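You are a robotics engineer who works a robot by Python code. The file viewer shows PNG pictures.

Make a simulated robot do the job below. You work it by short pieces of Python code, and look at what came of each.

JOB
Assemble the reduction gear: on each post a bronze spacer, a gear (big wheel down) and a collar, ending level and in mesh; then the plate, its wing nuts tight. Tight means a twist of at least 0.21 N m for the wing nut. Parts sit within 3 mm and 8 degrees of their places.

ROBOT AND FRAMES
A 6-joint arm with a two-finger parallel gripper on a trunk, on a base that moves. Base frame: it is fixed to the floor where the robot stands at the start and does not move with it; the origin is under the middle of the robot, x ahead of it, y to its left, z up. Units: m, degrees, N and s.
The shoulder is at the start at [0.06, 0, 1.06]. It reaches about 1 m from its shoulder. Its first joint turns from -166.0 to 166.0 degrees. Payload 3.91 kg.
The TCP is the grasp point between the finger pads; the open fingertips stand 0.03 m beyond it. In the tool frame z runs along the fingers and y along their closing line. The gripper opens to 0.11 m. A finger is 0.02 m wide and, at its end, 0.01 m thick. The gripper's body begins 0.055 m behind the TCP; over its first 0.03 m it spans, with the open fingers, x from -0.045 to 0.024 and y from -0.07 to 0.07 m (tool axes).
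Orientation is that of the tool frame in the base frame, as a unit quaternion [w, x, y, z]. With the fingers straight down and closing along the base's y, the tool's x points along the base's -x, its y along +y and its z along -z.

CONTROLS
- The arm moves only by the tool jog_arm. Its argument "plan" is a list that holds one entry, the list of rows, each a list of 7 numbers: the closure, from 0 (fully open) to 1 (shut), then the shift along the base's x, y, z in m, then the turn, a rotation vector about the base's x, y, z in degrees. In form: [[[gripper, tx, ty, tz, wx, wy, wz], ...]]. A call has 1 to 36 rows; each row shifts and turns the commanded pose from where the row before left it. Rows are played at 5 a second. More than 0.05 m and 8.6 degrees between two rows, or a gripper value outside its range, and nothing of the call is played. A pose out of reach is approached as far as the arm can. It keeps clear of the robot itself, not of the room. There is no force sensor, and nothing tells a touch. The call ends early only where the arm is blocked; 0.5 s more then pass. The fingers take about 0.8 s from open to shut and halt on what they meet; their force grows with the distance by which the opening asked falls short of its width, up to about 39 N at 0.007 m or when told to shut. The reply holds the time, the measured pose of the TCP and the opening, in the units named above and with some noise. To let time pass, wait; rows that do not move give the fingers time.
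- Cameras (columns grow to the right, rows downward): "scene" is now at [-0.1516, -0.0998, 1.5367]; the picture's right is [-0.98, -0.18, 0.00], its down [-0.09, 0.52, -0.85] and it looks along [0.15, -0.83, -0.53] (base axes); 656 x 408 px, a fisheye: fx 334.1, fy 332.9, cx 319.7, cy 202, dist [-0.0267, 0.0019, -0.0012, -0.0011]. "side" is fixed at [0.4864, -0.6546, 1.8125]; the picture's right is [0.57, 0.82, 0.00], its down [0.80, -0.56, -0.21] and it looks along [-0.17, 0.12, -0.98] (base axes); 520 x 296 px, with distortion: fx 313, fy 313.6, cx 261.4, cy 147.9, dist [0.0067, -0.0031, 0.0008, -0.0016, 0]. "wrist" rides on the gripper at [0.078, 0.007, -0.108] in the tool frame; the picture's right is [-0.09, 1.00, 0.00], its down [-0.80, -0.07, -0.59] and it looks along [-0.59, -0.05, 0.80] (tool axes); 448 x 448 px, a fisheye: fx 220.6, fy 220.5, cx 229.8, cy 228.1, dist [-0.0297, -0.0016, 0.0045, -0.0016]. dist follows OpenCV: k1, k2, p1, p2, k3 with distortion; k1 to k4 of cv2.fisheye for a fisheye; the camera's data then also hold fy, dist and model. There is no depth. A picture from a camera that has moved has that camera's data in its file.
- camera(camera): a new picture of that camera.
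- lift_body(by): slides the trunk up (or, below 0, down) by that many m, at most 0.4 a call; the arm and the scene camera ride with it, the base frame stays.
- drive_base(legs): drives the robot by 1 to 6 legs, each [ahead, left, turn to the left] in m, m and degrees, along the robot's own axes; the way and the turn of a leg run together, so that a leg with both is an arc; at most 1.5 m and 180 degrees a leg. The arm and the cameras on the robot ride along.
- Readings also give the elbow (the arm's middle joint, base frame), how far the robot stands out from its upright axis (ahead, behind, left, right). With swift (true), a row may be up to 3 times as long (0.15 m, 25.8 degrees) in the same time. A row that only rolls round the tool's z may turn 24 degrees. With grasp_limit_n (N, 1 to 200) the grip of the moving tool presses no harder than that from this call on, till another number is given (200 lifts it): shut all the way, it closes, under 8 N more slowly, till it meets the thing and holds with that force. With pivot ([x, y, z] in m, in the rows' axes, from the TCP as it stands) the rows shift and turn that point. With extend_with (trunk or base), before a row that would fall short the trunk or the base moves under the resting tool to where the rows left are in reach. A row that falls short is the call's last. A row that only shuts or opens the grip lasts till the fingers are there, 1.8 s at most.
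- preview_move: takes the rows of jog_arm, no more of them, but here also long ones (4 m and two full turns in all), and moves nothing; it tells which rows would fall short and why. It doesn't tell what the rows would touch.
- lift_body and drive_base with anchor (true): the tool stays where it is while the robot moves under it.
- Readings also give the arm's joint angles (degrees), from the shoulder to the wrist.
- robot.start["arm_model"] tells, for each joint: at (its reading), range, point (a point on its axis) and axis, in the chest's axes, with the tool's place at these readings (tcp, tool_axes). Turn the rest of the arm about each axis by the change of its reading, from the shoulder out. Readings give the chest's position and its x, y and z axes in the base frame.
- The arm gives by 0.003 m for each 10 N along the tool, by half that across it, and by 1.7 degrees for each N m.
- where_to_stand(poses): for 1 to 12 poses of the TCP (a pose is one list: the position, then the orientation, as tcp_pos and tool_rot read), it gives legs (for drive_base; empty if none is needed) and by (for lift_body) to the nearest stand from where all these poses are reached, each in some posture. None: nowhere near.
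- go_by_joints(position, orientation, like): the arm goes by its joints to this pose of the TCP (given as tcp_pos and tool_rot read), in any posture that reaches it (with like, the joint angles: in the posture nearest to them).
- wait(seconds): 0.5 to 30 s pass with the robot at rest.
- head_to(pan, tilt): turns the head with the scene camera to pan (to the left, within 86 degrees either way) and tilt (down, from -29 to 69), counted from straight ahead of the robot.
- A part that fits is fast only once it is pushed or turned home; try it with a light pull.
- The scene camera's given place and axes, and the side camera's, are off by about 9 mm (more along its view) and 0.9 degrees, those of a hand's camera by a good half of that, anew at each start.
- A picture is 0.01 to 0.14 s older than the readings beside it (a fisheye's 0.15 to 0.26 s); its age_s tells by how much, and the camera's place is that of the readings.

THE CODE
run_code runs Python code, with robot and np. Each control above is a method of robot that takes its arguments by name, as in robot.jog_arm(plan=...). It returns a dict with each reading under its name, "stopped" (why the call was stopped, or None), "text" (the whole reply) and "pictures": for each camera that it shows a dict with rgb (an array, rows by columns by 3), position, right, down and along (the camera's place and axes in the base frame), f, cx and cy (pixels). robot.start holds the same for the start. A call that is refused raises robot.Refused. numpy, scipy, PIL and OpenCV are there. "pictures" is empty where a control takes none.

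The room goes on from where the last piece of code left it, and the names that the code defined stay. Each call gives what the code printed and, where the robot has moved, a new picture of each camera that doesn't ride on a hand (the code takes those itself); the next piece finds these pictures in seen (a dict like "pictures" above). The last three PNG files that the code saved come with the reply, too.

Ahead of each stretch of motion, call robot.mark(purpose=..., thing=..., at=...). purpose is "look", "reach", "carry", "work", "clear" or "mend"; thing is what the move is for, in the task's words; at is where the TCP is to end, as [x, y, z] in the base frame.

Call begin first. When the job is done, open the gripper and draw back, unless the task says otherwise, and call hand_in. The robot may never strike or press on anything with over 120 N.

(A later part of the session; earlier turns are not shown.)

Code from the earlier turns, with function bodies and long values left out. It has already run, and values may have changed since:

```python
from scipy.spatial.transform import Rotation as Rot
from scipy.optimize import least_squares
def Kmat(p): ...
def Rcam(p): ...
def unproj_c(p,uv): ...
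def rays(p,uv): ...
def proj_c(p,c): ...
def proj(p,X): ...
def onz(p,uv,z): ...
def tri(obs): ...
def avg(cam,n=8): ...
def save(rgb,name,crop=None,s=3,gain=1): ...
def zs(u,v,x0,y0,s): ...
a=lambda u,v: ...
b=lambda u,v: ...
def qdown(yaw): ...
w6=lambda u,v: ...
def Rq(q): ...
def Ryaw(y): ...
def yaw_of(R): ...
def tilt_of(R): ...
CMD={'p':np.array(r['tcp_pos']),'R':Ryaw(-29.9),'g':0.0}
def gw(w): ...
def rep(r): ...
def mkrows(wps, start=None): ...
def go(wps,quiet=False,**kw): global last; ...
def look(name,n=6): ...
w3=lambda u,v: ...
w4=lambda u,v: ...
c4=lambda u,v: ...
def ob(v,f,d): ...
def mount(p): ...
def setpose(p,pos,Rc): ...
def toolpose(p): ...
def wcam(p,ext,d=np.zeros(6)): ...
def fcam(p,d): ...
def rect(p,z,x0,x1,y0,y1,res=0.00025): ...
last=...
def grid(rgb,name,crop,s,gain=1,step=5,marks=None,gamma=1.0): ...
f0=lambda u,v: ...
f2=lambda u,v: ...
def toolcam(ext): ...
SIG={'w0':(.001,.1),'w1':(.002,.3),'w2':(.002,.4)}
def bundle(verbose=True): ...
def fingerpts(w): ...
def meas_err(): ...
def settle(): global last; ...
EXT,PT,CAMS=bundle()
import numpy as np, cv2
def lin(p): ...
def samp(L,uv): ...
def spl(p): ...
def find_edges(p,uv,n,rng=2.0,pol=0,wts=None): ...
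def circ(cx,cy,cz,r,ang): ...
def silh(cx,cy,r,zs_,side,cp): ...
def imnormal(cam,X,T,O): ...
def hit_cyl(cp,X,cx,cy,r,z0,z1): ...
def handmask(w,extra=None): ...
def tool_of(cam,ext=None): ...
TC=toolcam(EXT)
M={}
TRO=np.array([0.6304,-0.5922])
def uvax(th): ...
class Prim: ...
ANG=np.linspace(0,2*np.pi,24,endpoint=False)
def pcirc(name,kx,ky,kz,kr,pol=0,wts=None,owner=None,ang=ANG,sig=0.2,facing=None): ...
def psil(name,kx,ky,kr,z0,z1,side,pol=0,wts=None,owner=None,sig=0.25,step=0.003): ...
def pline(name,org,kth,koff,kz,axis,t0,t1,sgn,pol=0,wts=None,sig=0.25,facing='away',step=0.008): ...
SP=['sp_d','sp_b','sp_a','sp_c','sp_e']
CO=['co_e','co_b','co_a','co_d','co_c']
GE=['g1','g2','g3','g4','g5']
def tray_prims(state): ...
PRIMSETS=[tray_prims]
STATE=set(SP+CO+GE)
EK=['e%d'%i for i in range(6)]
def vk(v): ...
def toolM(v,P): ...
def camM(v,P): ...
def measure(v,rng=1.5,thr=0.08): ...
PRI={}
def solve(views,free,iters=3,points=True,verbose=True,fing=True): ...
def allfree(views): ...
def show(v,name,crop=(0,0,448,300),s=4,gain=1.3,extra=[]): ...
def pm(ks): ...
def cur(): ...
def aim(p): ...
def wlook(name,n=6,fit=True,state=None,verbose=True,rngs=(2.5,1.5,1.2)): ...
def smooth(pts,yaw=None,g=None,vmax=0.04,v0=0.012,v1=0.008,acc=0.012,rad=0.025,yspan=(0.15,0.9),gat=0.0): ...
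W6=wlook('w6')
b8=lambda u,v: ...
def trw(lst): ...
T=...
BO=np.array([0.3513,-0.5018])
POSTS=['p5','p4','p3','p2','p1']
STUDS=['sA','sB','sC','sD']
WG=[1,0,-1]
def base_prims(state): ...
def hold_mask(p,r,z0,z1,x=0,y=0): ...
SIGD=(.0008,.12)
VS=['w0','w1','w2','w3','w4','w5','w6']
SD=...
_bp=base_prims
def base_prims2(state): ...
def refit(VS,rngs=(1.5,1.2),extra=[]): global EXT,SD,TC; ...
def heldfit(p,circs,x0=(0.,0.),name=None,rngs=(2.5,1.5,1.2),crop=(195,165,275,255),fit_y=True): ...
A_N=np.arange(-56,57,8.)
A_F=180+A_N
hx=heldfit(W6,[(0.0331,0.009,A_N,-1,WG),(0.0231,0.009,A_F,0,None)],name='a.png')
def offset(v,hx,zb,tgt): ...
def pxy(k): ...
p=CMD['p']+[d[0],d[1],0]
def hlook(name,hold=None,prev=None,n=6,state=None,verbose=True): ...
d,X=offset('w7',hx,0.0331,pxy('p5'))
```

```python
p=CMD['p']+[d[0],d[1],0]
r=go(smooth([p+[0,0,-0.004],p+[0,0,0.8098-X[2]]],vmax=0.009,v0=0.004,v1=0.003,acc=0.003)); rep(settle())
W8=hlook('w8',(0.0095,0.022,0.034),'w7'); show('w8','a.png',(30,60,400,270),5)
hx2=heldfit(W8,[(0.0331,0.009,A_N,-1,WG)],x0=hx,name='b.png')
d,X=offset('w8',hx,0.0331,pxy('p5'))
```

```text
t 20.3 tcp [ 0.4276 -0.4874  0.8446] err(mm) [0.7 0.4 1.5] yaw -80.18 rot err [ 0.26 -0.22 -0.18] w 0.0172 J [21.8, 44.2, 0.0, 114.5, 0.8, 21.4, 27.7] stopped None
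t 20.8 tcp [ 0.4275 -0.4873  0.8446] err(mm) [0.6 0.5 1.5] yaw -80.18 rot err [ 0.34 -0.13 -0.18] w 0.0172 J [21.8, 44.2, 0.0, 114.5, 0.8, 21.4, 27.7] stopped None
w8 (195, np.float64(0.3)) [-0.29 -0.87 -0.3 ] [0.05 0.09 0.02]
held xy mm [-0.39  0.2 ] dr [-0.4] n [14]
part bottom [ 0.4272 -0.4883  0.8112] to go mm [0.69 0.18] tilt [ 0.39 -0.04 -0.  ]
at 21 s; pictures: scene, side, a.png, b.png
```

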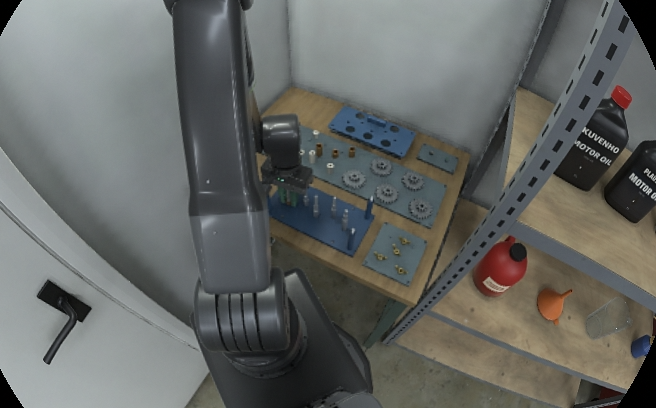

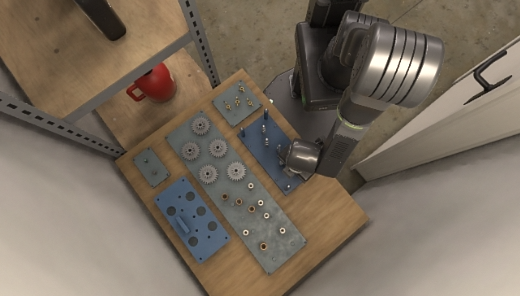

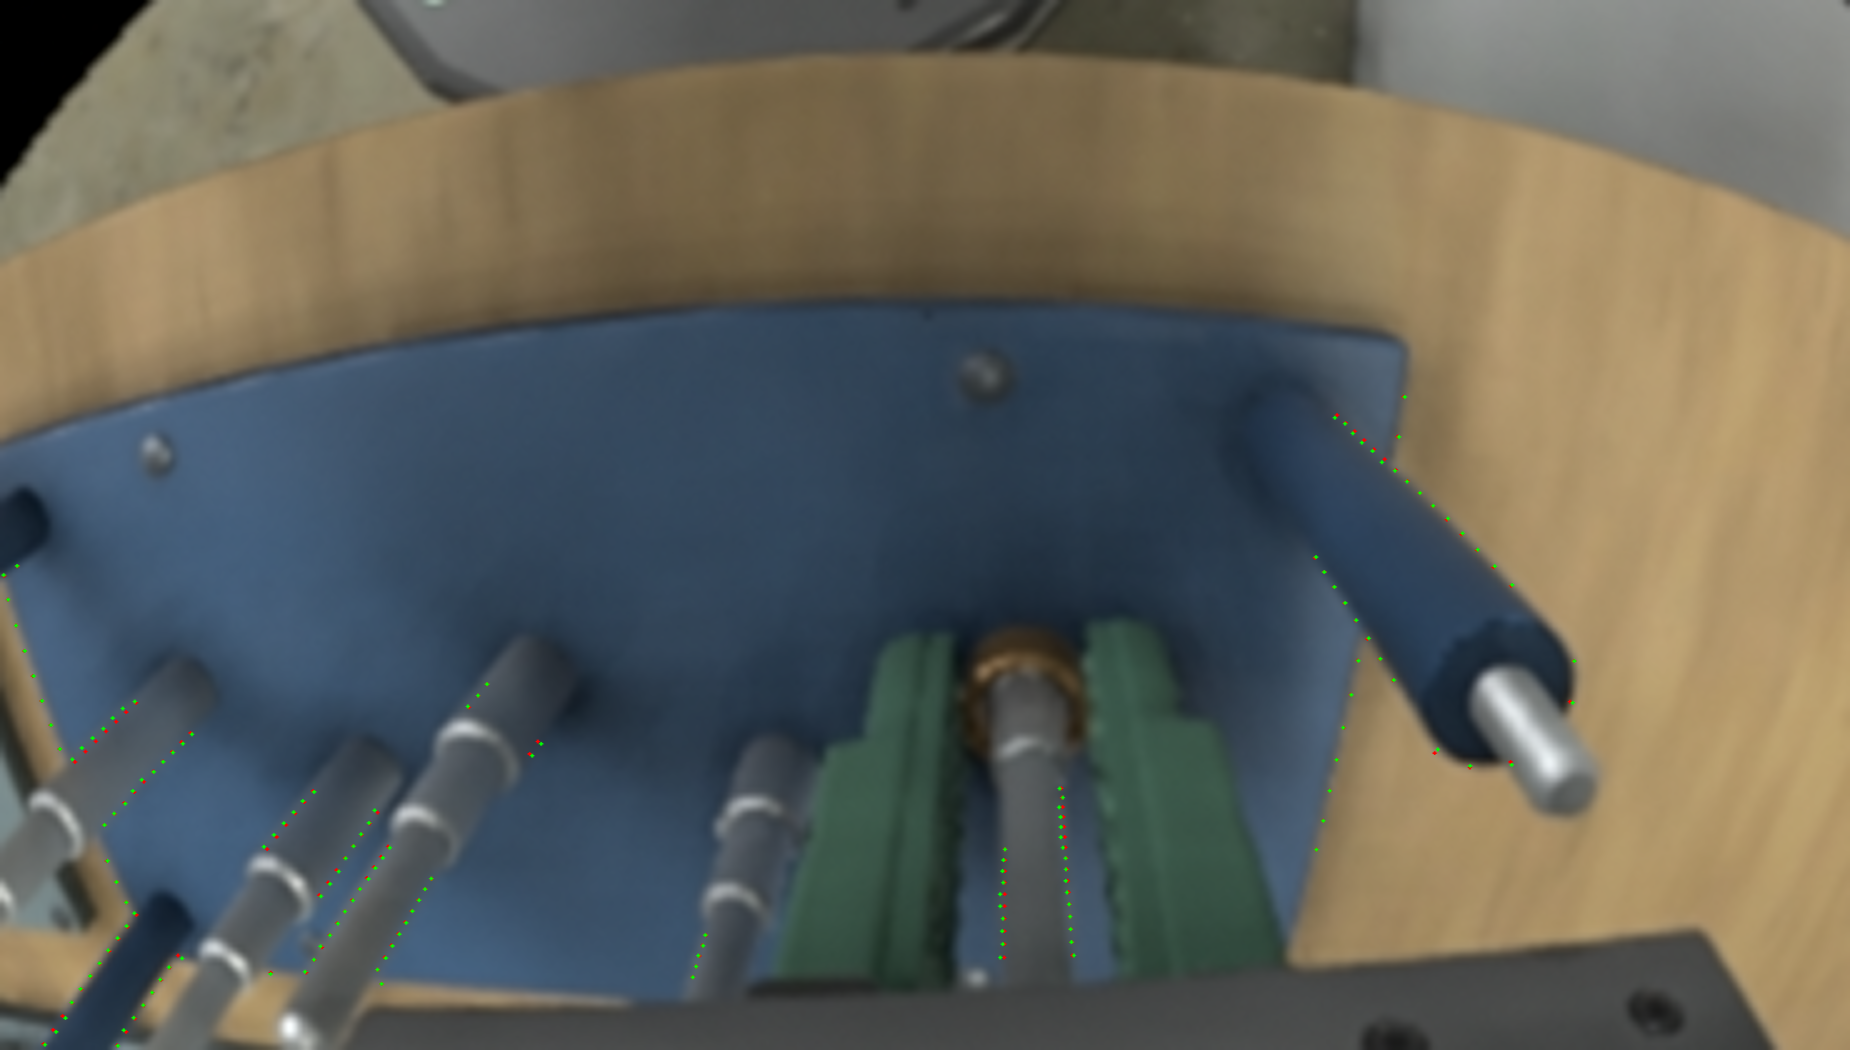

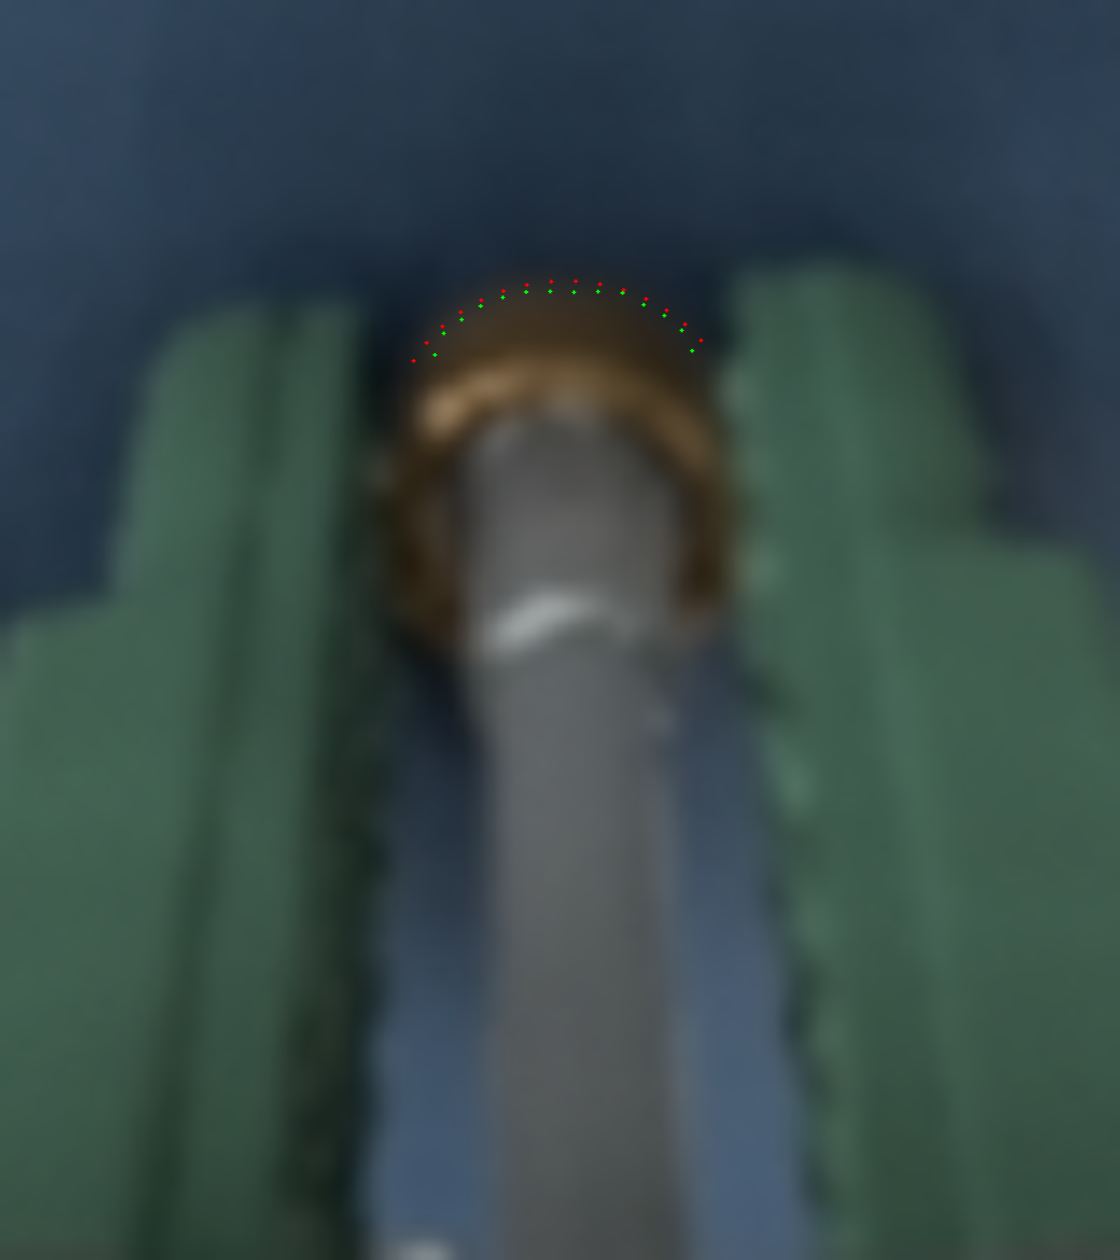

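```python
M.update(bf2=0.0645,bb2=-0.0635,br2=0.1275,bl2=-0.128,trf2=M['trf'],tabz=0.803,tabz2=0.803,tabf=0.105,tabth=M['bth'],tabr=0.33)
print(onz(camM('w6',M),[w4(900,311),w4(1670,492),w4(300,410)],0.803))
X_=onz(camM('w6',M),[w4(900,311),w4(1670,492)],0.803); u_,v_=uvax(M['bth']); M['tabf']=(X_[0,:2]-BO)@v_[:2]; M['tabr']=(X_[1,:2]-BO)@u_[:2]; print(M['tabf'],M['tabr'])
def extra_prims(state):
    L=[pline('bf2',BO,'bth','bf2','tabz',0,-0.12,0.121,1,+1,[1,0,0],facing='toward'),pline('bb2',BO,'bth','bb2','tabz',0,-0.12,0.121,-1,+1,[1,0,0],facing='toward'),
       pline('br2',BO,'bth','br2','tabz',1,-0.058,0.059,1,+1,[1,0,0],facing='toward',step=0.006),pline('bl2',BO,'bth','bl2','tabz',1,-0.058,0.059,-1,+1,[1,0,0],facing='toward',step=0.006),
       pline('trf2',TRO,'trth','trf2','tabz',0,-0.53,0.0,1,+1,[1,0,0],facing='toward'),
       pline('tabf',BO,'tabth','tabf','tabz2',0,-0.3,0.32,1,-1,WG,facing='away',step=0.012,sig=0.35)]
    return L,[]
PRIMSETS[:]=[tray_prims,base_prims2,extra_prims]
VS=['w0','w1','w2','w3','w4','w5','w6','w7','w8']
for v in VS[3:]: SIG[v]=(.001,.12)
refit(VS,(2,1.5,1.2))
pm([k+a_ for k in POSTS+STUDS for a_ in 'xy']+['bz','sz','tabz','tabz2','trz','bf','bf2','pr1','pr3','sr']+EK)
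for i in range(4): print(np.hypot(M[POSTS[i]+'x']-M[POSTS[i+1]+'x'],M[POSTS[i]+'y']-M[POSTS[i+1]+'y']))
for v in ('w6','w7','w8'): offset(v,hx,0.0331,pxy('p5'))
show('w8','a.png',(30,0,400,270),5)
PEGS=[(PT[k][0],PT[k][1],0.0058 if k in('u1','u3','u5','u6') else 0.0035,0.8135) for k in('u1','u2','u3','u4','u5','u6')]
def obstacles(state,skip=()):
    O=list(PEGS)
    for k in SP+CO:
        if k in state and k not in skip: O.append((M[k+'x'],M[k+'y'],0.009,M[k+'z']))
    for k in GE:
        if k in state and k not in skip: O+=[(M[k+'x'],M[k+'y'],0.0325,0.816),(M[k+'x'],M[k+'y'],0.015,0.826)]
    for i,k in enumerate(POSTS):
        if k in skip: continue
        h=M['bz']+0.010+0.009*i; x,y=pxy(k)
        O+=[(x,y,0.006,h),(x,y,0.0047,h+0.018),(x,y,0.0035,0.893)]
        if 'S'+k in state: O.append((x,y,0.009,h))
        if 'G'+k in state: O+=[(x,y,0.0325,h+0.009),(x,y,0.015,h+0.018)]
        if 'C'+k in state: O.append((x,y,0.008,0.883))
    for k in STUDS:
        if k not in skip: O+=[(*pxy(k),0.007,0.883),(*pxy(k),0.003,0.901)]
    return O
def clearance(xy,ztip,yaw,w,O):
    Rm=Ryaw(yaw).as_matrix()[:2,:2]; best=1
    boxes=[(0,0.01,s*(w/2+0.005),0.005,ztip) for s in(-1,1)]+[(0,0.01,s*(w/2+0.009),0.009,ztip+0.021) for s in(-1,1)]+[(-0.0105,0.0345,0,0.07,ztip+0.085)]
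    for x,y,r_,top in O:
        q=Rm.T@(np.array([x,y])-xy)
        for cx,hx_,cy,hy,z in boxes:
            dl=np.hypot(max(abs(q[0]-cx)-hx_,0),max(abs(q[1]-cy)-hy,0))-r_
            best=min(best,max(dl,z-top))
    return best
YS=np.arange(-135,-29,15)
print(YS)
st=set(STATE)
for i,k in enumerate(SP[1:],1):
    st.add('S'+POSTS[i-1])
    print(k,np.round([1e3*clearance(pxy(k),M[k+'z']-0.013,y,0.028,obstacles(st,[k])) for y in YS]),POSTS[i],np.round([1e3*clearance(pxy(POSTS[i]),M[k+'z']-0.011,y,0.028,obstacles(st,[POSTS[i]])) for y in YS])); st.discard(k)
```

```text
[[ 0.4125 -0.3985  0.803 ]
 [ 0.687  -0.3844  0.803 ]
 [ 0.2187 -0.4132  0.803 ]]
0.09961017002792648 0.34190088620661535
w0 (998, np.float64(0.43)) [ 0.55  1.18 -0.36] [0.08 0.   0.04]
w1 (1171, np.float64(0.4)) [-0.95  0.78  0.57] [-0.05 -0.17 -0.03]
w2 (1014, np.float64(0.27)) [-1.34 -0.73 -0.65] [ 0.09 -0.02  0.05]
w3 (757, np.float64(0.2)) [-0.24  0.25  0.2 ] [-0.07  0.02  0.02]
w4 (659, np.float64(0.27)) [-0.46  0.17  0.2 ] [-0.04  0.03 -0.  ]
w5 (560, np.float64(0.25)) [-0.05 -0.08  0.34] [-0.02  0.04 -0.01]
w6 (439, np.float64(0.22)) [ 1.45 -1.32  0.31] [0.02 0.01 0.01]
w7 (326, np.float64(0.18)) [-0.75  0.46 -0.16] [0.01 0.02 0.01]
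w8 (268, np.float64(0.25)) [ 0.07 -0.67 -0.31] [0.07 0.08 0.01]
p5x 428.18(0.40), p5y -488.07(0.47), p4x 390.51(0.40), p4y -509.79(0.51), p3x 351.25(0.43), p3y -492.96(0.48), p2x 313.67(0.48), p2y -512.96(0.51), p1x 274.45(0.56), p1y -497.02(0.54), sAx 237.04(0.58), sAy -460.14(0.56), sBx 242.64(0.55), sBy -555.71(0.56), sCx 465.61(0.41), sCy -542.96(0.46), sDx 460.44(0.44), sDy -447.11(0.47), bz 808.49(0.53), sz 883.34(0.58), tabz 800.87(0.52), tabz2 798.20(1.02), trz 807.00(0.59), bf 64.72(0.53), bf2 64.55(0.49), pr1 6.13(0.07), pr3 3.51(0.03), sr 6.84(0.03), e0 -2.04(0.35), e1 -2.76(0.22), e2 -2.72(0.58), e3 8.27(0.90), e4 -2.03(1.00), e5 -0.60(1.70)
0.04347673153924985
0.04272124445664178
0.04256837074010114
0.042334736238204614
part bottom [ 0.4301 -0.4883  0.9091] to go mm [-1.95  0.27] tilt [ 0.36 -0.12 -0.  ]
part bottom [ 0.4271 -0.4882  0.8427] to go mm [1.05 0.09] tilt [ 0.34 -0.11 -0.  ]
part bottom [ 0.4276 -0.4881  0.8112] to go mm [ 0.56 -0.01] tilt [ 0.41 -0.05 -0.  ]
[-135 -120 -105  -90  -75  -60  -45  -30]
sp_b [ 5. 10. 10.  4.  4.  2. -1. -1.] p4 [4. 4. 4. 2. 3. 7. 5. 7.]
sp_a [ 9.  8.  8.  8.  8.  8.  8. 10.] p3 [5. 6. 6. 5. 3. 5. 3. 7.]
sp_c [ 5. 10. 14. 15. 13.  9.  4. -2.] p2 [4. 4. 4. 3. 5. 6. 4. 8.]
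sp_e [27. 27. 27. 27. 27. 27. 27. 27.] p1 [ 5.  5.  5.  5.  9. 15. 20. 24.]
at 21 s; pictures: a.png
```

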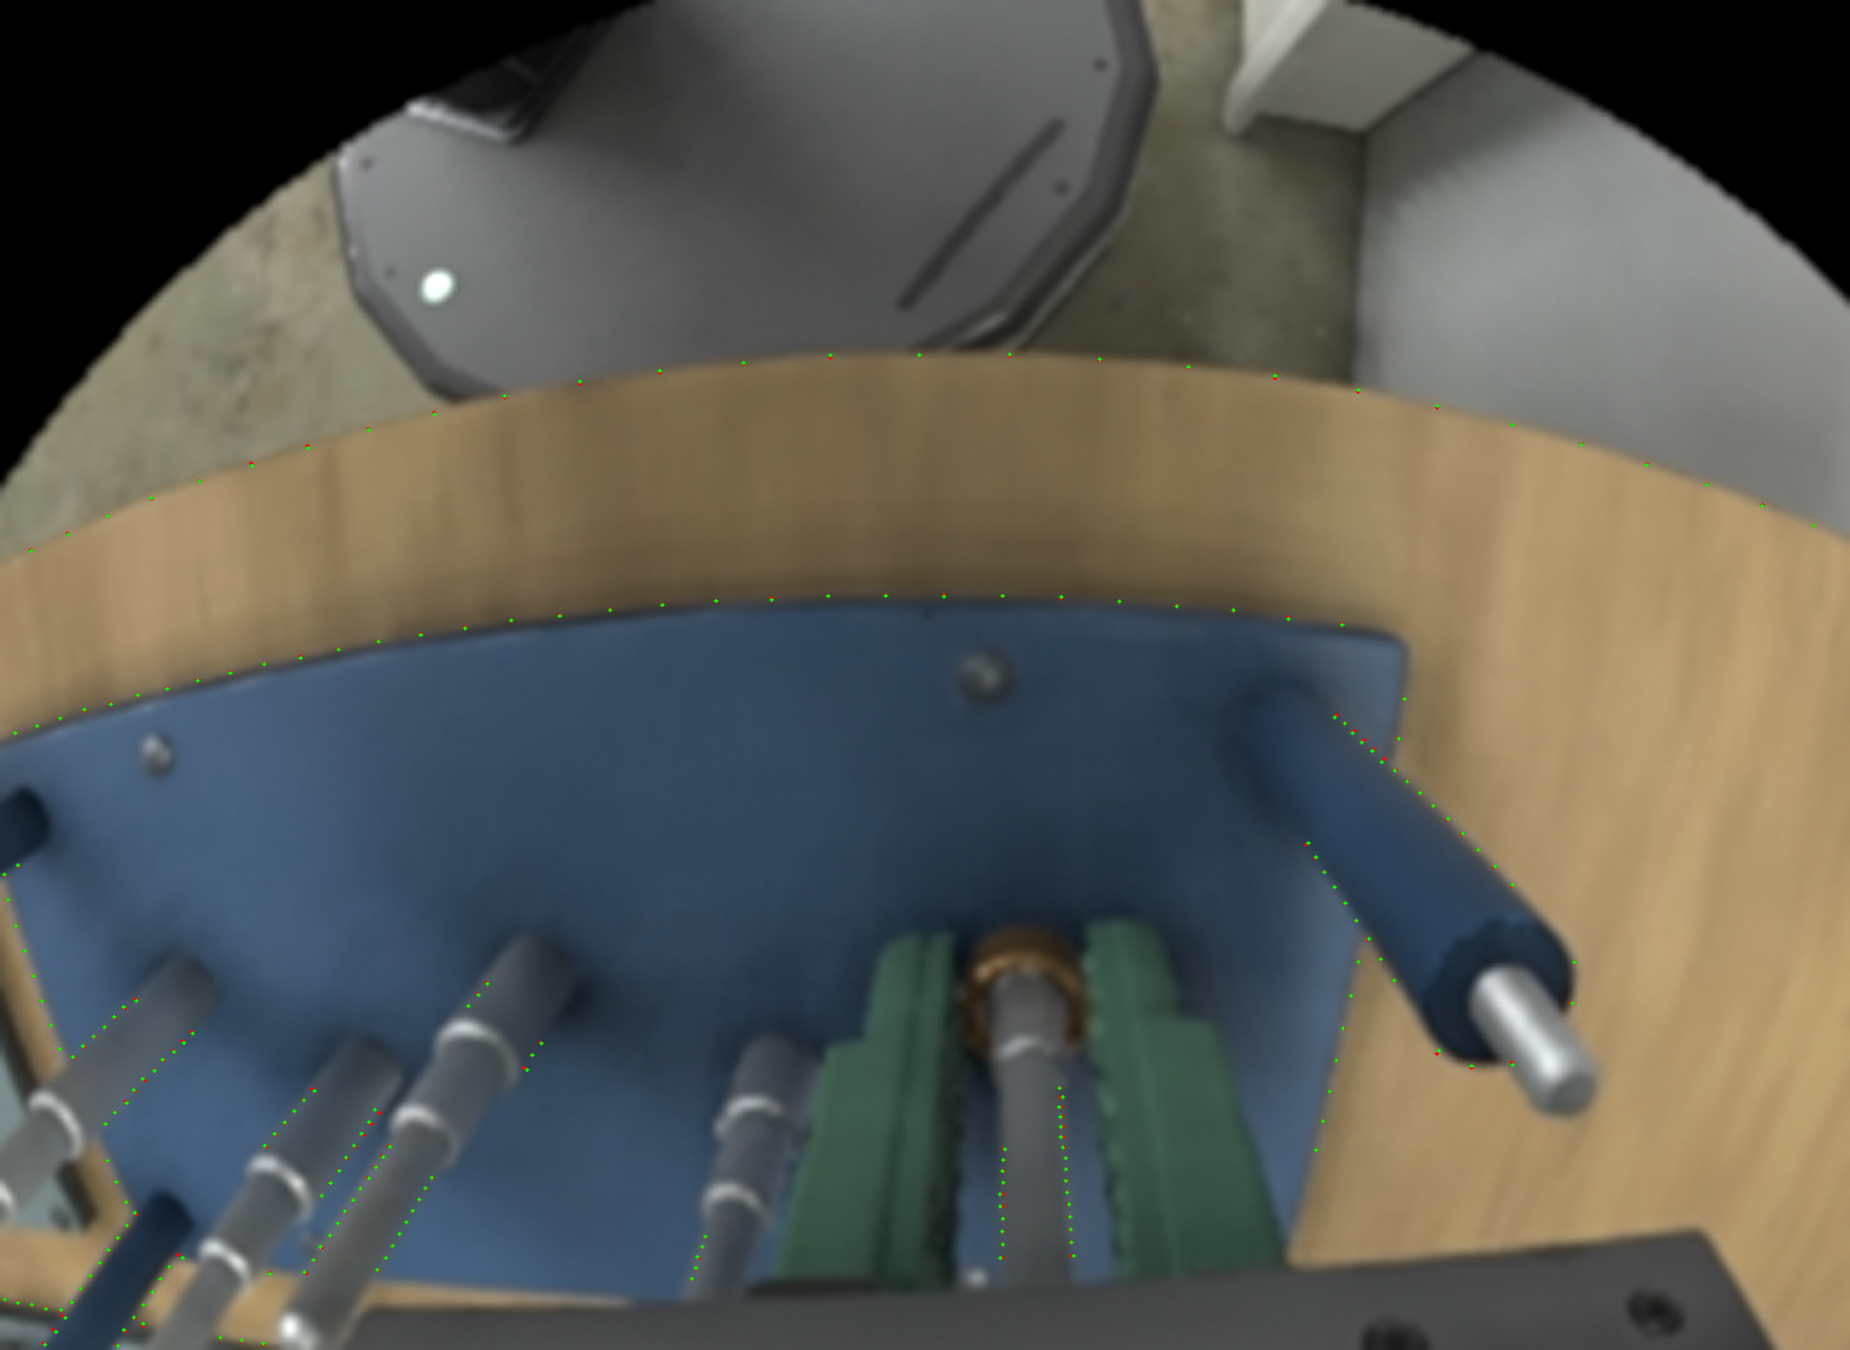

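```python
YS=np.arange(-60,61,10); print(YS)
st=set(STATE)
for i,k in enumerate(SP[1:],1):
    st.add('S'+POSTS[i-1])
    print(k,np.round([1e3*clearance(pxy(k),M[k+'z']-0.012,y,0.028,obstacles(st,[k])) for y in YS]),POSTS[i],np.round([1e3*clearance(pxy(POSTS[i]),M[k+'z']-0.010,y,0.028,obstacles(st,[POSTS[i]])) for y in YS])); st.discard(k)
```

```text
[-60 -50 -40 -30 -20 -10   0  10  20  30  40  50  60]
sp_b [ 2.  0.  0.  0.  0.  0.  0.  0.  0.  1.  4.  7. 10.] p4 [7. 6. 5. 8. 8. 8. 8. 8. 8. 0. 1. 3. 4.]
sp_a [ 9.  9.  9. 10. 13. 16. 19. 19. 16. 13. 11.  9.  9.] p3 [ 5.  4.  4.  7. 12. 17. 17. 17. 13. 10.  6.  5.  6.]
sp_c [ 9.  6.  2. -2. -2. -0. -0. -1. -2. -1.  3.  7. 10.] p2 [ 6.  5.  5.  8. 11. 15. 19. 20. 15. 10.  5.  3.  4.]
sp_e [28. 28. 28. 28. 30. 29. 31. 30. 29. 30. 28. 28. 28.] p1 [15. 18. 21. 24. 26. 23. 20. 16. 13. 10.  6.  4.  5.]
at 21 s; pictures: none, as the robot has not moved
```

```python
def go2(*segs,**kw):
    """several stretches in one call; each is a function giving waypoints from the pose reached"""
    keep=dict(CMD); W=[]
    for sgm in segs:
        w=sgm() if callable(sgm) else sgm
        W+=w; CMD.update(mkrows(w)[1])
    CMD.update(keep); return go(W,**kw)
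r=go([(CMD['p']+[0.0003,0,-0.0022],None,None)])
robot.mark(purpose='clear',thing='bronze spacer 10 mm',at=[0.428,-0.488,0.94])
r=go([(None,None,gw(0.028))])
STATE.add('Sp5')
k='sp_b'; tgt=np.r_[pxy(k),M[k+'z']+0.03+0.009]
robot.mark(purpose='reach',thing='bronze spacer 19 mm',at=[*pxy(k),M[k+'z']+0.018])
p=CMD['p']
W=smooth([[p[0],p[1],0.962],[0.418,-0.61,0.962],[tgt[0],tgt[1],0.915],tgt],yaw=-105,v0=0.01,yspan=(0.35,0.85),rad=0.02)
print(len(W),[np.round(w[0],3).tolist() for w in W])
r=go(W); rep(settle())
W9=hlook('w9'); show('w9','a.png',(0,0,448,300),4)
def topick(v,k,depth):
    pt,Rt=toolM(v,M); goal=np.r_[pxy(k),M[k+'z']-depth]; tip=pt+Rt@[0,0,0.03]; d=goal-tip; print('tip',tip,'to go mm',np.round(d*1e3,2)); return d
d=topick('w9',k,0.011)
```

```text
t 21.3 tcp [ 0.4265 -0.487   0.8409] err(mm) [-0.7  0.8  0. ] yaw -80.18 rot err [ 0.34 -0.13 -0.18] w 0.0172 J [21.9, 44.7, 0.0, 114.5, 0.8, 21.0, 27.6] stopped None
t 22.1 tcp [ 0.4262 -0.4871  0.8404] err(mm) [-1.   0.7 -0.5] yaw -80.18 rot err [ 0.34 -0.13 -0.18] w 0.0285 J [21.9, 44.7, 0.0, 114.5, 0.8, 20.9, 27.6] stopped None
13 [[0.427, -0.488, 0.85], [0.427, -0.488, 0.87], [0.427, -0.488, 0.902], [0.427, -0.488, 0.938], [0.426, -0.508, 0.962], [0.423, -0.545, 0.962], [0.42, -0.582, 0.962], [0.418, -0.618, 0.956], [0.415, -0.649, 0.938], [0.413, -0.68, 0.918], [0.413, -0.688, 0.891], [0.413, -0.688, 0.872], [0.413, -0.688, 0.865]]
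t 25.5 tcp [ 0.4134 -0.6876  0.8654] err(mm) [0.6 0.5 0.6] yaw -104.95 rot err [0.02 0.16 0.05] w 0.0285 J [36.7, 52.6, 0.0, 82.5, -0.2, 44.9, 38.6] stopped None
t 26.0 tcp [ 0.4134 -0.6876  0.8655] err(mm) [0.6 0.5 0.7] yaw -104.95 rot err [0.02 0.16 0.05] w 0.0285 J [36.7, 52.6, 0.0, 82.5, -0.2, 44.9, 38.6] stopped None
w9 (605, np.float64(0.33)) [-0.83 -1.03 -0.41] [ 0.03  0.02 -0.05]
tip [ 0.4125 -0.6886  0.8351] to go mm [  0.35   0.53 -20.26]
at 26 s; pictures: scene, side, a.png
```

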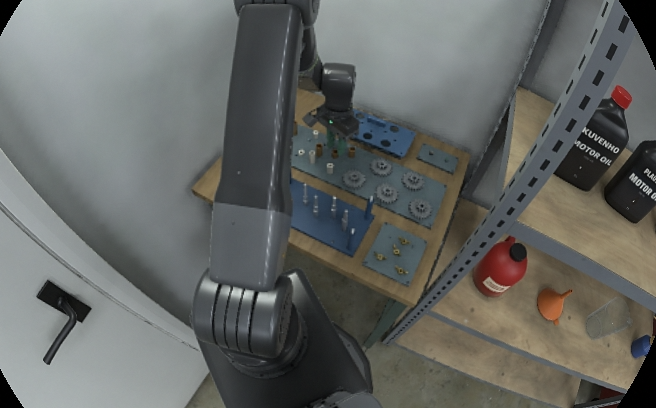

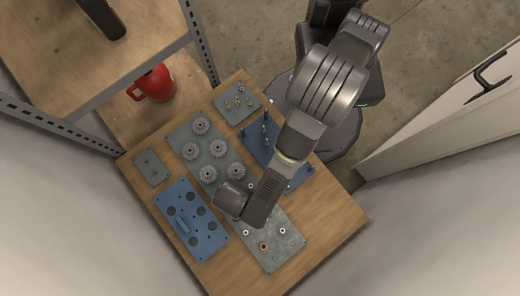

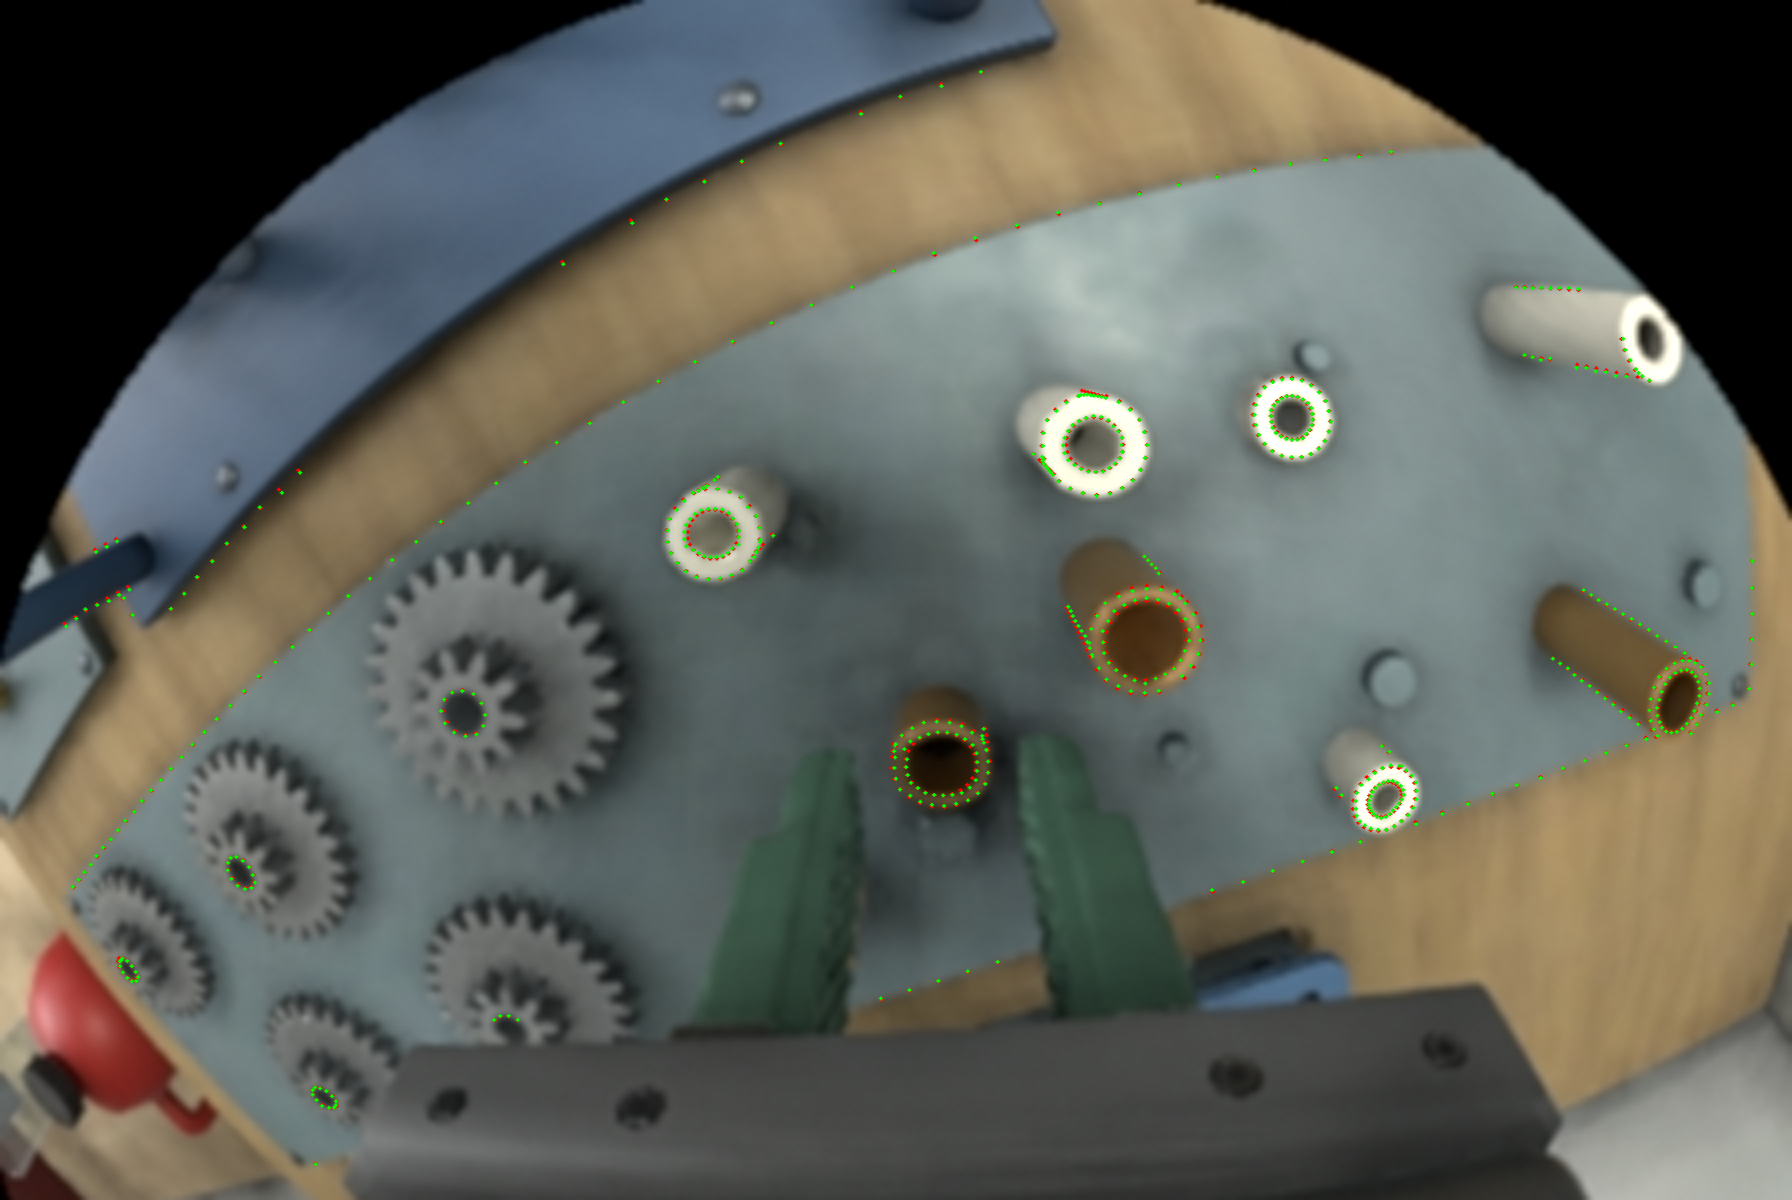

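```python
_ep=extra_prims
def extra_prims2(state):
    L,o=_ep(state); return [p for p in L if p.name not in('bb2','br2','bl2')],o
PRIMSETS[2]=extra_prims2
def grab(v,d,force=25):
    """down by d, then shut; returns the TCP height (by vision + reading) at the grip"""
    p=CMD['p']; z0=last['tcp_pos'][2]; zv=toolM(v,M)[0][2]
    W=smooth([p+[d[0],d[1],d[2]*0.3],p+d],vmax=0.012,v0=0.006,v1=0.004,acc=0.005)
    r=go(W+[(None,None,None),(None,None,1.0)],grasp_limit_n=force)
    return zv+r['tcp_pos'][2]-z0
zg=grab('w9',d); STATE.discard(k)
zt=zg-M[k+'z']; zb=zg-M['trz']; print(zg,zt,zb,last['width'])
assert 0.015<last['width']<0.0195
post='p4'
robot.mark(purpose='carry',thing='bronze spacer 19 mm',at=[*pxy(post),M['bz']+zb])
p=CMD['p']; q=pxy(post)
W=smooth([[p[0],p[1],0.87+zb],[0.40,-0.62,0.925+zb],[q[0],q[1],0.925+zb],[q[0],q[1],0.903+zb]],yaw=-15,v0=0.008,yspan=(0.2,0.95))
print(len(W)); r=go(W); rep(settle())
W10=hlook('w10',(0.0095,zt-.001,zb+.001)); show('w10','a.png',(0,0,448,300),4)
hx=heldfit(W10,[(zb,0.009,A_N,-1,WG),(zt,0.009,A_F,-1,WG)],name='b.png')
d,X=offset('w10',hx,zb,pxy(post))
```

```text
t 28.1 tcp [ 0.4119 -0.6869  0.846 ] err(mm) [-1.3  0.7  1.4] yaw -104.95 rot err [0.   0.   0.05] w 0.0172 J [36.7, 54.6, 0.0, 82.8, -0.1, 42.6, 38.5] stopped None
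0.8455876099210621 0.019759600549636103 0.03858541588830189 0.0172
15
t 31.4 tcp [ 0.3906 -0.507   0.9403] err(mm) [ 0.1  2.8 -1.3] yaw -15.17 rot err [ 0.24  0.08 -0.17] w 0.0172 J [28.4, 29.2, 0.0, 112.5, -0.1, 38.5, -43.1] stopped None
t 31.9 tcp [ 0.3907 -0.507   0.9407] err(mm) [ 0.2  2.8 -0.9] yaw -15.29 rot err [ 0.24  0.08 -0.29] w 0.0172 J [28.4, 29.2, 0.0, 112.5, -0.1, 38.6, -43.0] stopped None
w10 (607, np.float64(0.33)) [-1.08 -0.96  1.29] [0.07 0.07 0.11]
held xy mm [-0.56  0.08] dr [0.18 0.18] n [15, 15]
part bottom [ 0.3901 -0.5078  0.9034] to go mm [ 0.43 -1.97] tilt [ 0.31  0.15 -0.  ]
at 32 s; pictures: scene, side, a.png, b.png
```

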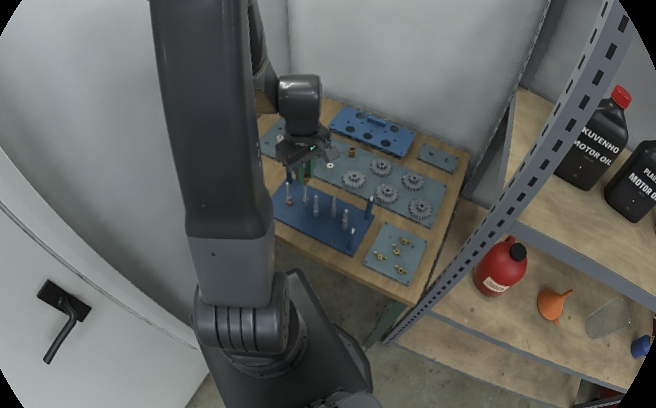

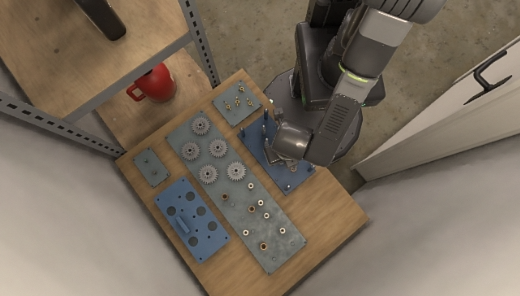

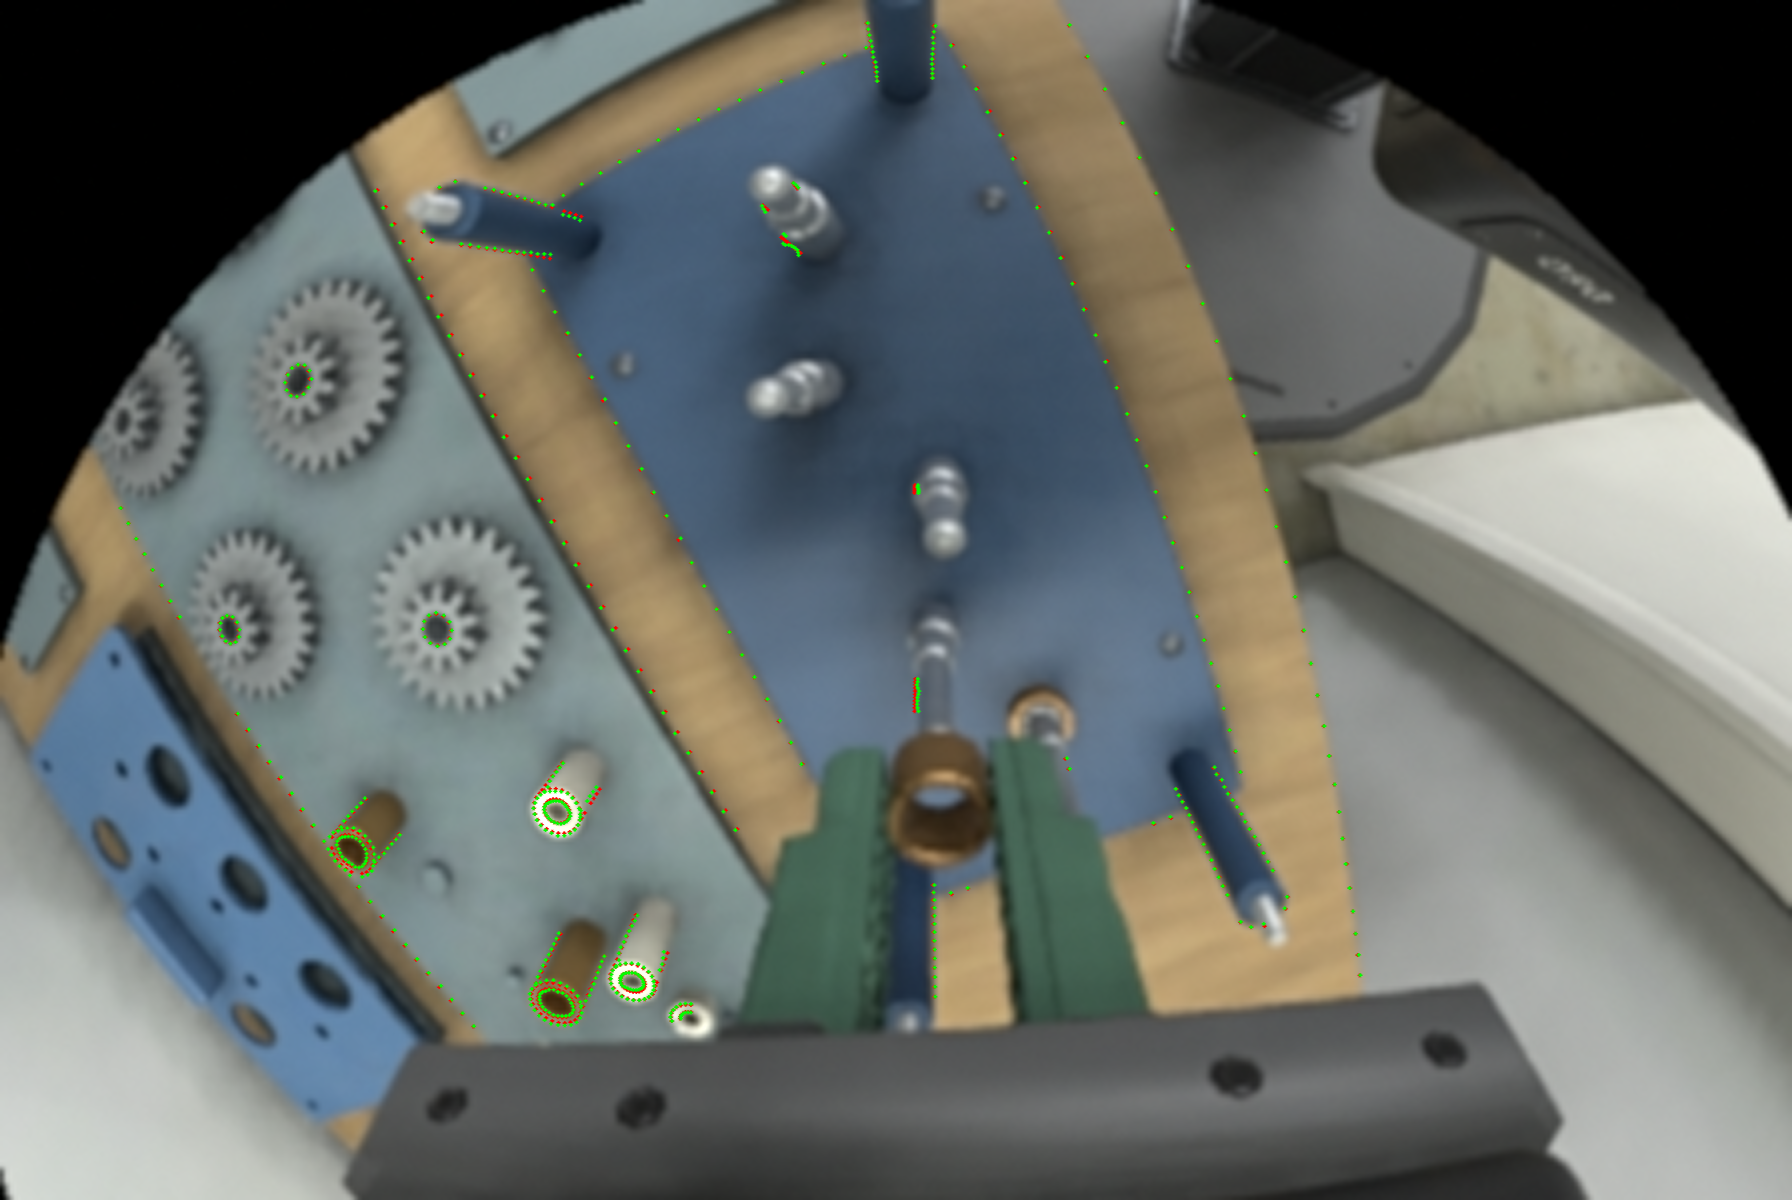

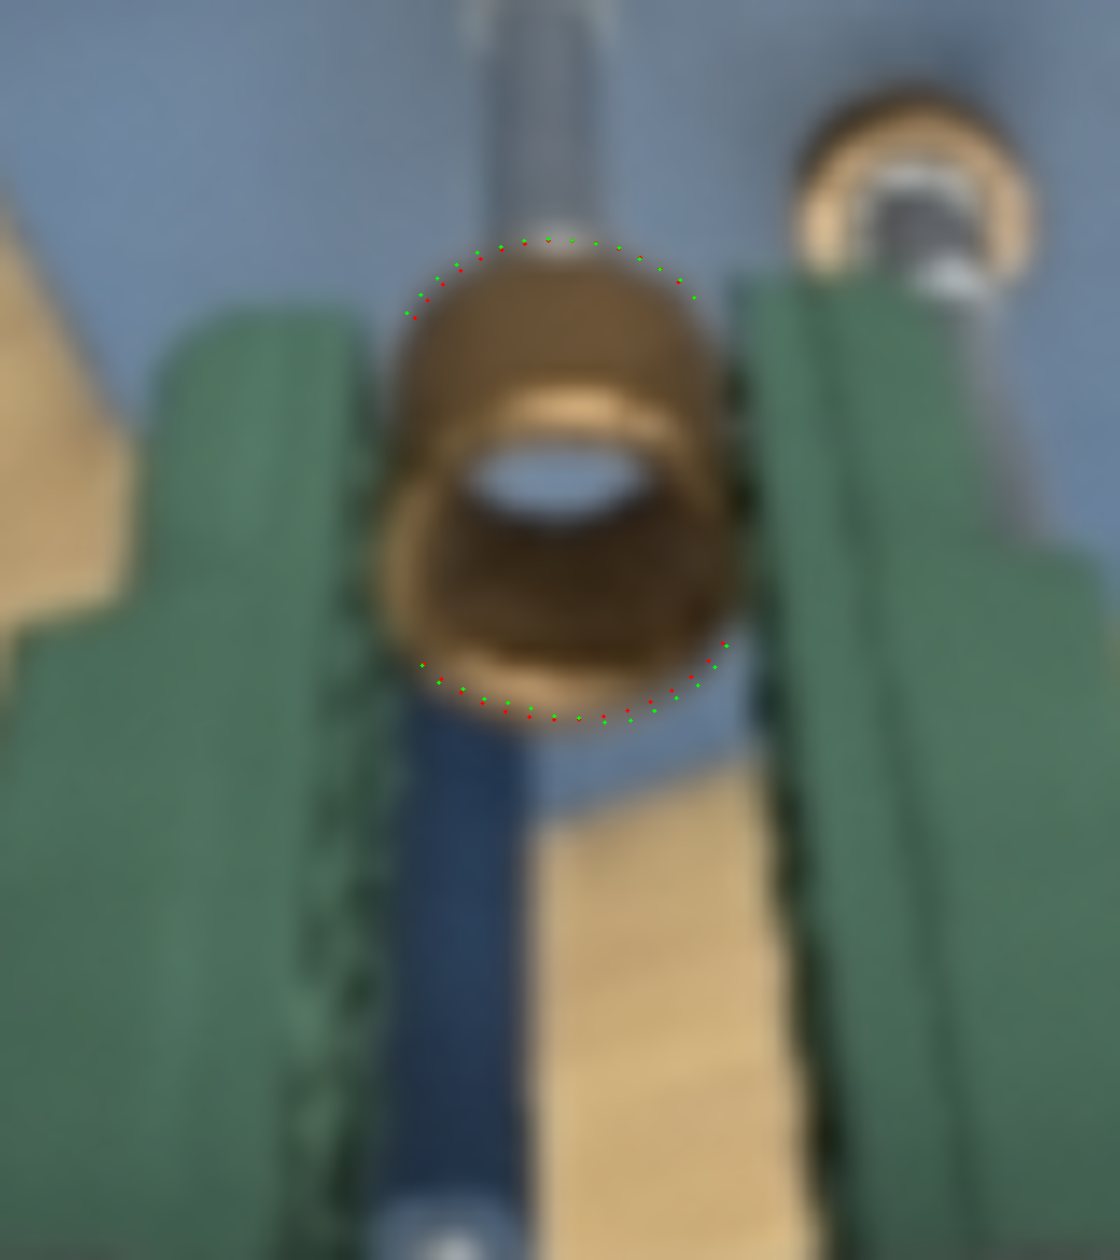

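```python
_fe=find_edges
def find_edges(p,uv,n,rng=2.0,pol=0,wts=None):
    if isinstance(wts,str):
        from scipy.ndimage import spline_filter
        if 'lg' not in p:
            Lg=np.log(lin(p)+0.02); p['lg']={'spl':np.stack([spline_filter(Lg[...,c]*0.1+1,3) for c in range(3)],-1)}
        off,st,ok=_fe(p['lg'],uv,n,rng,pol,{'R':[1,0,0],'RB':[1,0,-1],'RG':[1,-1,0],'GB':[0,1,-1],'L':[.33,.33,.33]}[wts]); return off,st*(10 if len(wts)==1 else 20),ok
    return _fe(p,uv,n,rng,pol,wts)
M['prt']=0.0037; M['ptz']=0.8885
def base_prims2(state):
    L,occ=_bp(state); out=[]
    for p in L:
        if p.name[0]=='p' and p.name[-1]=='t': p.wts='R'; p.sig=0.3
        elif p.name[0]=='p': p.wts='RB'
        out.append(p)
    for i,k in enumerate(POSTS):
        if 'S'+k in state and 'G'+k not in state:
            M.setdefault('zS%d'%i,M['bz']+0.010+0.009*i); M.setdefault(k+'Sx',M[k+'x']); M.setdefault(k+'Sy',M[k+'y'])
            PRI[k+'Sx']=(M[k+'x'],0.0005); PRI[k+'Sy']=(M[k+'y'],0.0005)
            out.append(pcirc(k+'So',k+'Sx',k+'Sy','zS%d'%i,'sp_ro',-1,[1,0,0],k+'S',sig=0.3))
    return out,occ
PRIMSETS[1]=base_prims2
VS=['w0','w1','w2','w3','w4','w5','w6','w7','w8','w9','w10']
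refit(VS,(2,1.5,1.2))
pm([k+a_ for k in POSTS+STUDS for a_ in 'xy']+['bz','sz','tabz','trz','pr1','pr3','sr','prt','ptz','zS0']+EK)
for i in range(4): print(np.hypot(M[POSTS[i]+'x']-M[POSTS[i+1]+'x'],M[POSTS[i]+'y']-M[POSTS[i+1]+'y']))
show('w10','a.png',(150,20,330,230),7); show('w6','b.png',(30,90,320,260),6)
d,X=offset('w10',hx,zb,pxy(post))
```

```text
w0 (1071, np.float64(0.4)) [ 1.2   0.86 -0.04] [0.1  0.06 0.01]
w1 (1244, np.float64(0.42)) [-0.72  1.05 -0.12] [-0.12 -0.16 -0.04]
w2 (1075, np.float64(0.32)) [-1.16 -0.57 -1.13] [ 0.04 -0.02  0.06]
w3 (735, np.float64(0.2)) [-0.02  0.42  0.13] [-0.04  0.04 -0.01]
w4 (654, np.float64(0.28)) [-0.21  0.33  0.19] [ 0.    0.06 -0.03]
w5 (556, np.float64(0.26)) [0.19 0.09 0.35] [ 0.03  0.07 -0.04]
w6 (505, np.float64(0.22)) [ 1.24 -1.05  0.17] [-0.07 -0.05  0.05]
w7 (377, np.float64(0.18)) [-0.93  0.6  -0.3 ] [-0.08 -0.04  0.06]
w8 (312, np.float64(0.21)) [-0.13 -0.59 -0.29] [-0.03 -0.    0.05]
w9 (587, np.float64(0.25)) [-0.53 -0.85 -0.52] [ 0.06  0.03 -0.07]
w10 (718, np.float64(0.29)) [-0.67 -0.79  0.77] [-0.05  0.07  0.07]
p5x 427.78(0.37), p5y -488.26(0.35), p4x 390.37(0.37), p4y -508.21(0.35), p3x 351.12(0.39), p3y -492.44(0.36), p2x 313.71(0.41), p2y -512.54(0.38), p1x 274.67(0.47), p1y -496.67(0.42), sAx 237.53(0.53), sAy -460.13(0.46), sBx 242.66(0.50), sBy -555.82(0.46), sCx 465.98(0.38), sCy -542.91(0.35), sDx 460.54(0.41), sDy -447.30(0.36), bz 808.57(0.49), sz 882.85(0.53), tabz 800.84(0.49), trz 806.68(0.55), pr1 6.52(0.04), pr3 3.75(0.02), sr 6.85(0.03), prt 3.53(0.04), ptz 889.43(0.46), zS0 816.53(1.58), e0 -2.02(0.31), e1 -2.88(0.20), e2 -2.53(0.54), e3 7.68(0.77), e4 -2.65(0.84), e5 -0.82(1.66)
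0.042400666270516654
0.04230142930679214
0.04246475036196282
0.04214358041415246
part bottom [ 0.3905 -0.5077  0.9029] to go mm [-0.13 -0.49] tilt [ 0.19  0.16 -0.  ]
at 32 s; pictures: a.png, b.png
```

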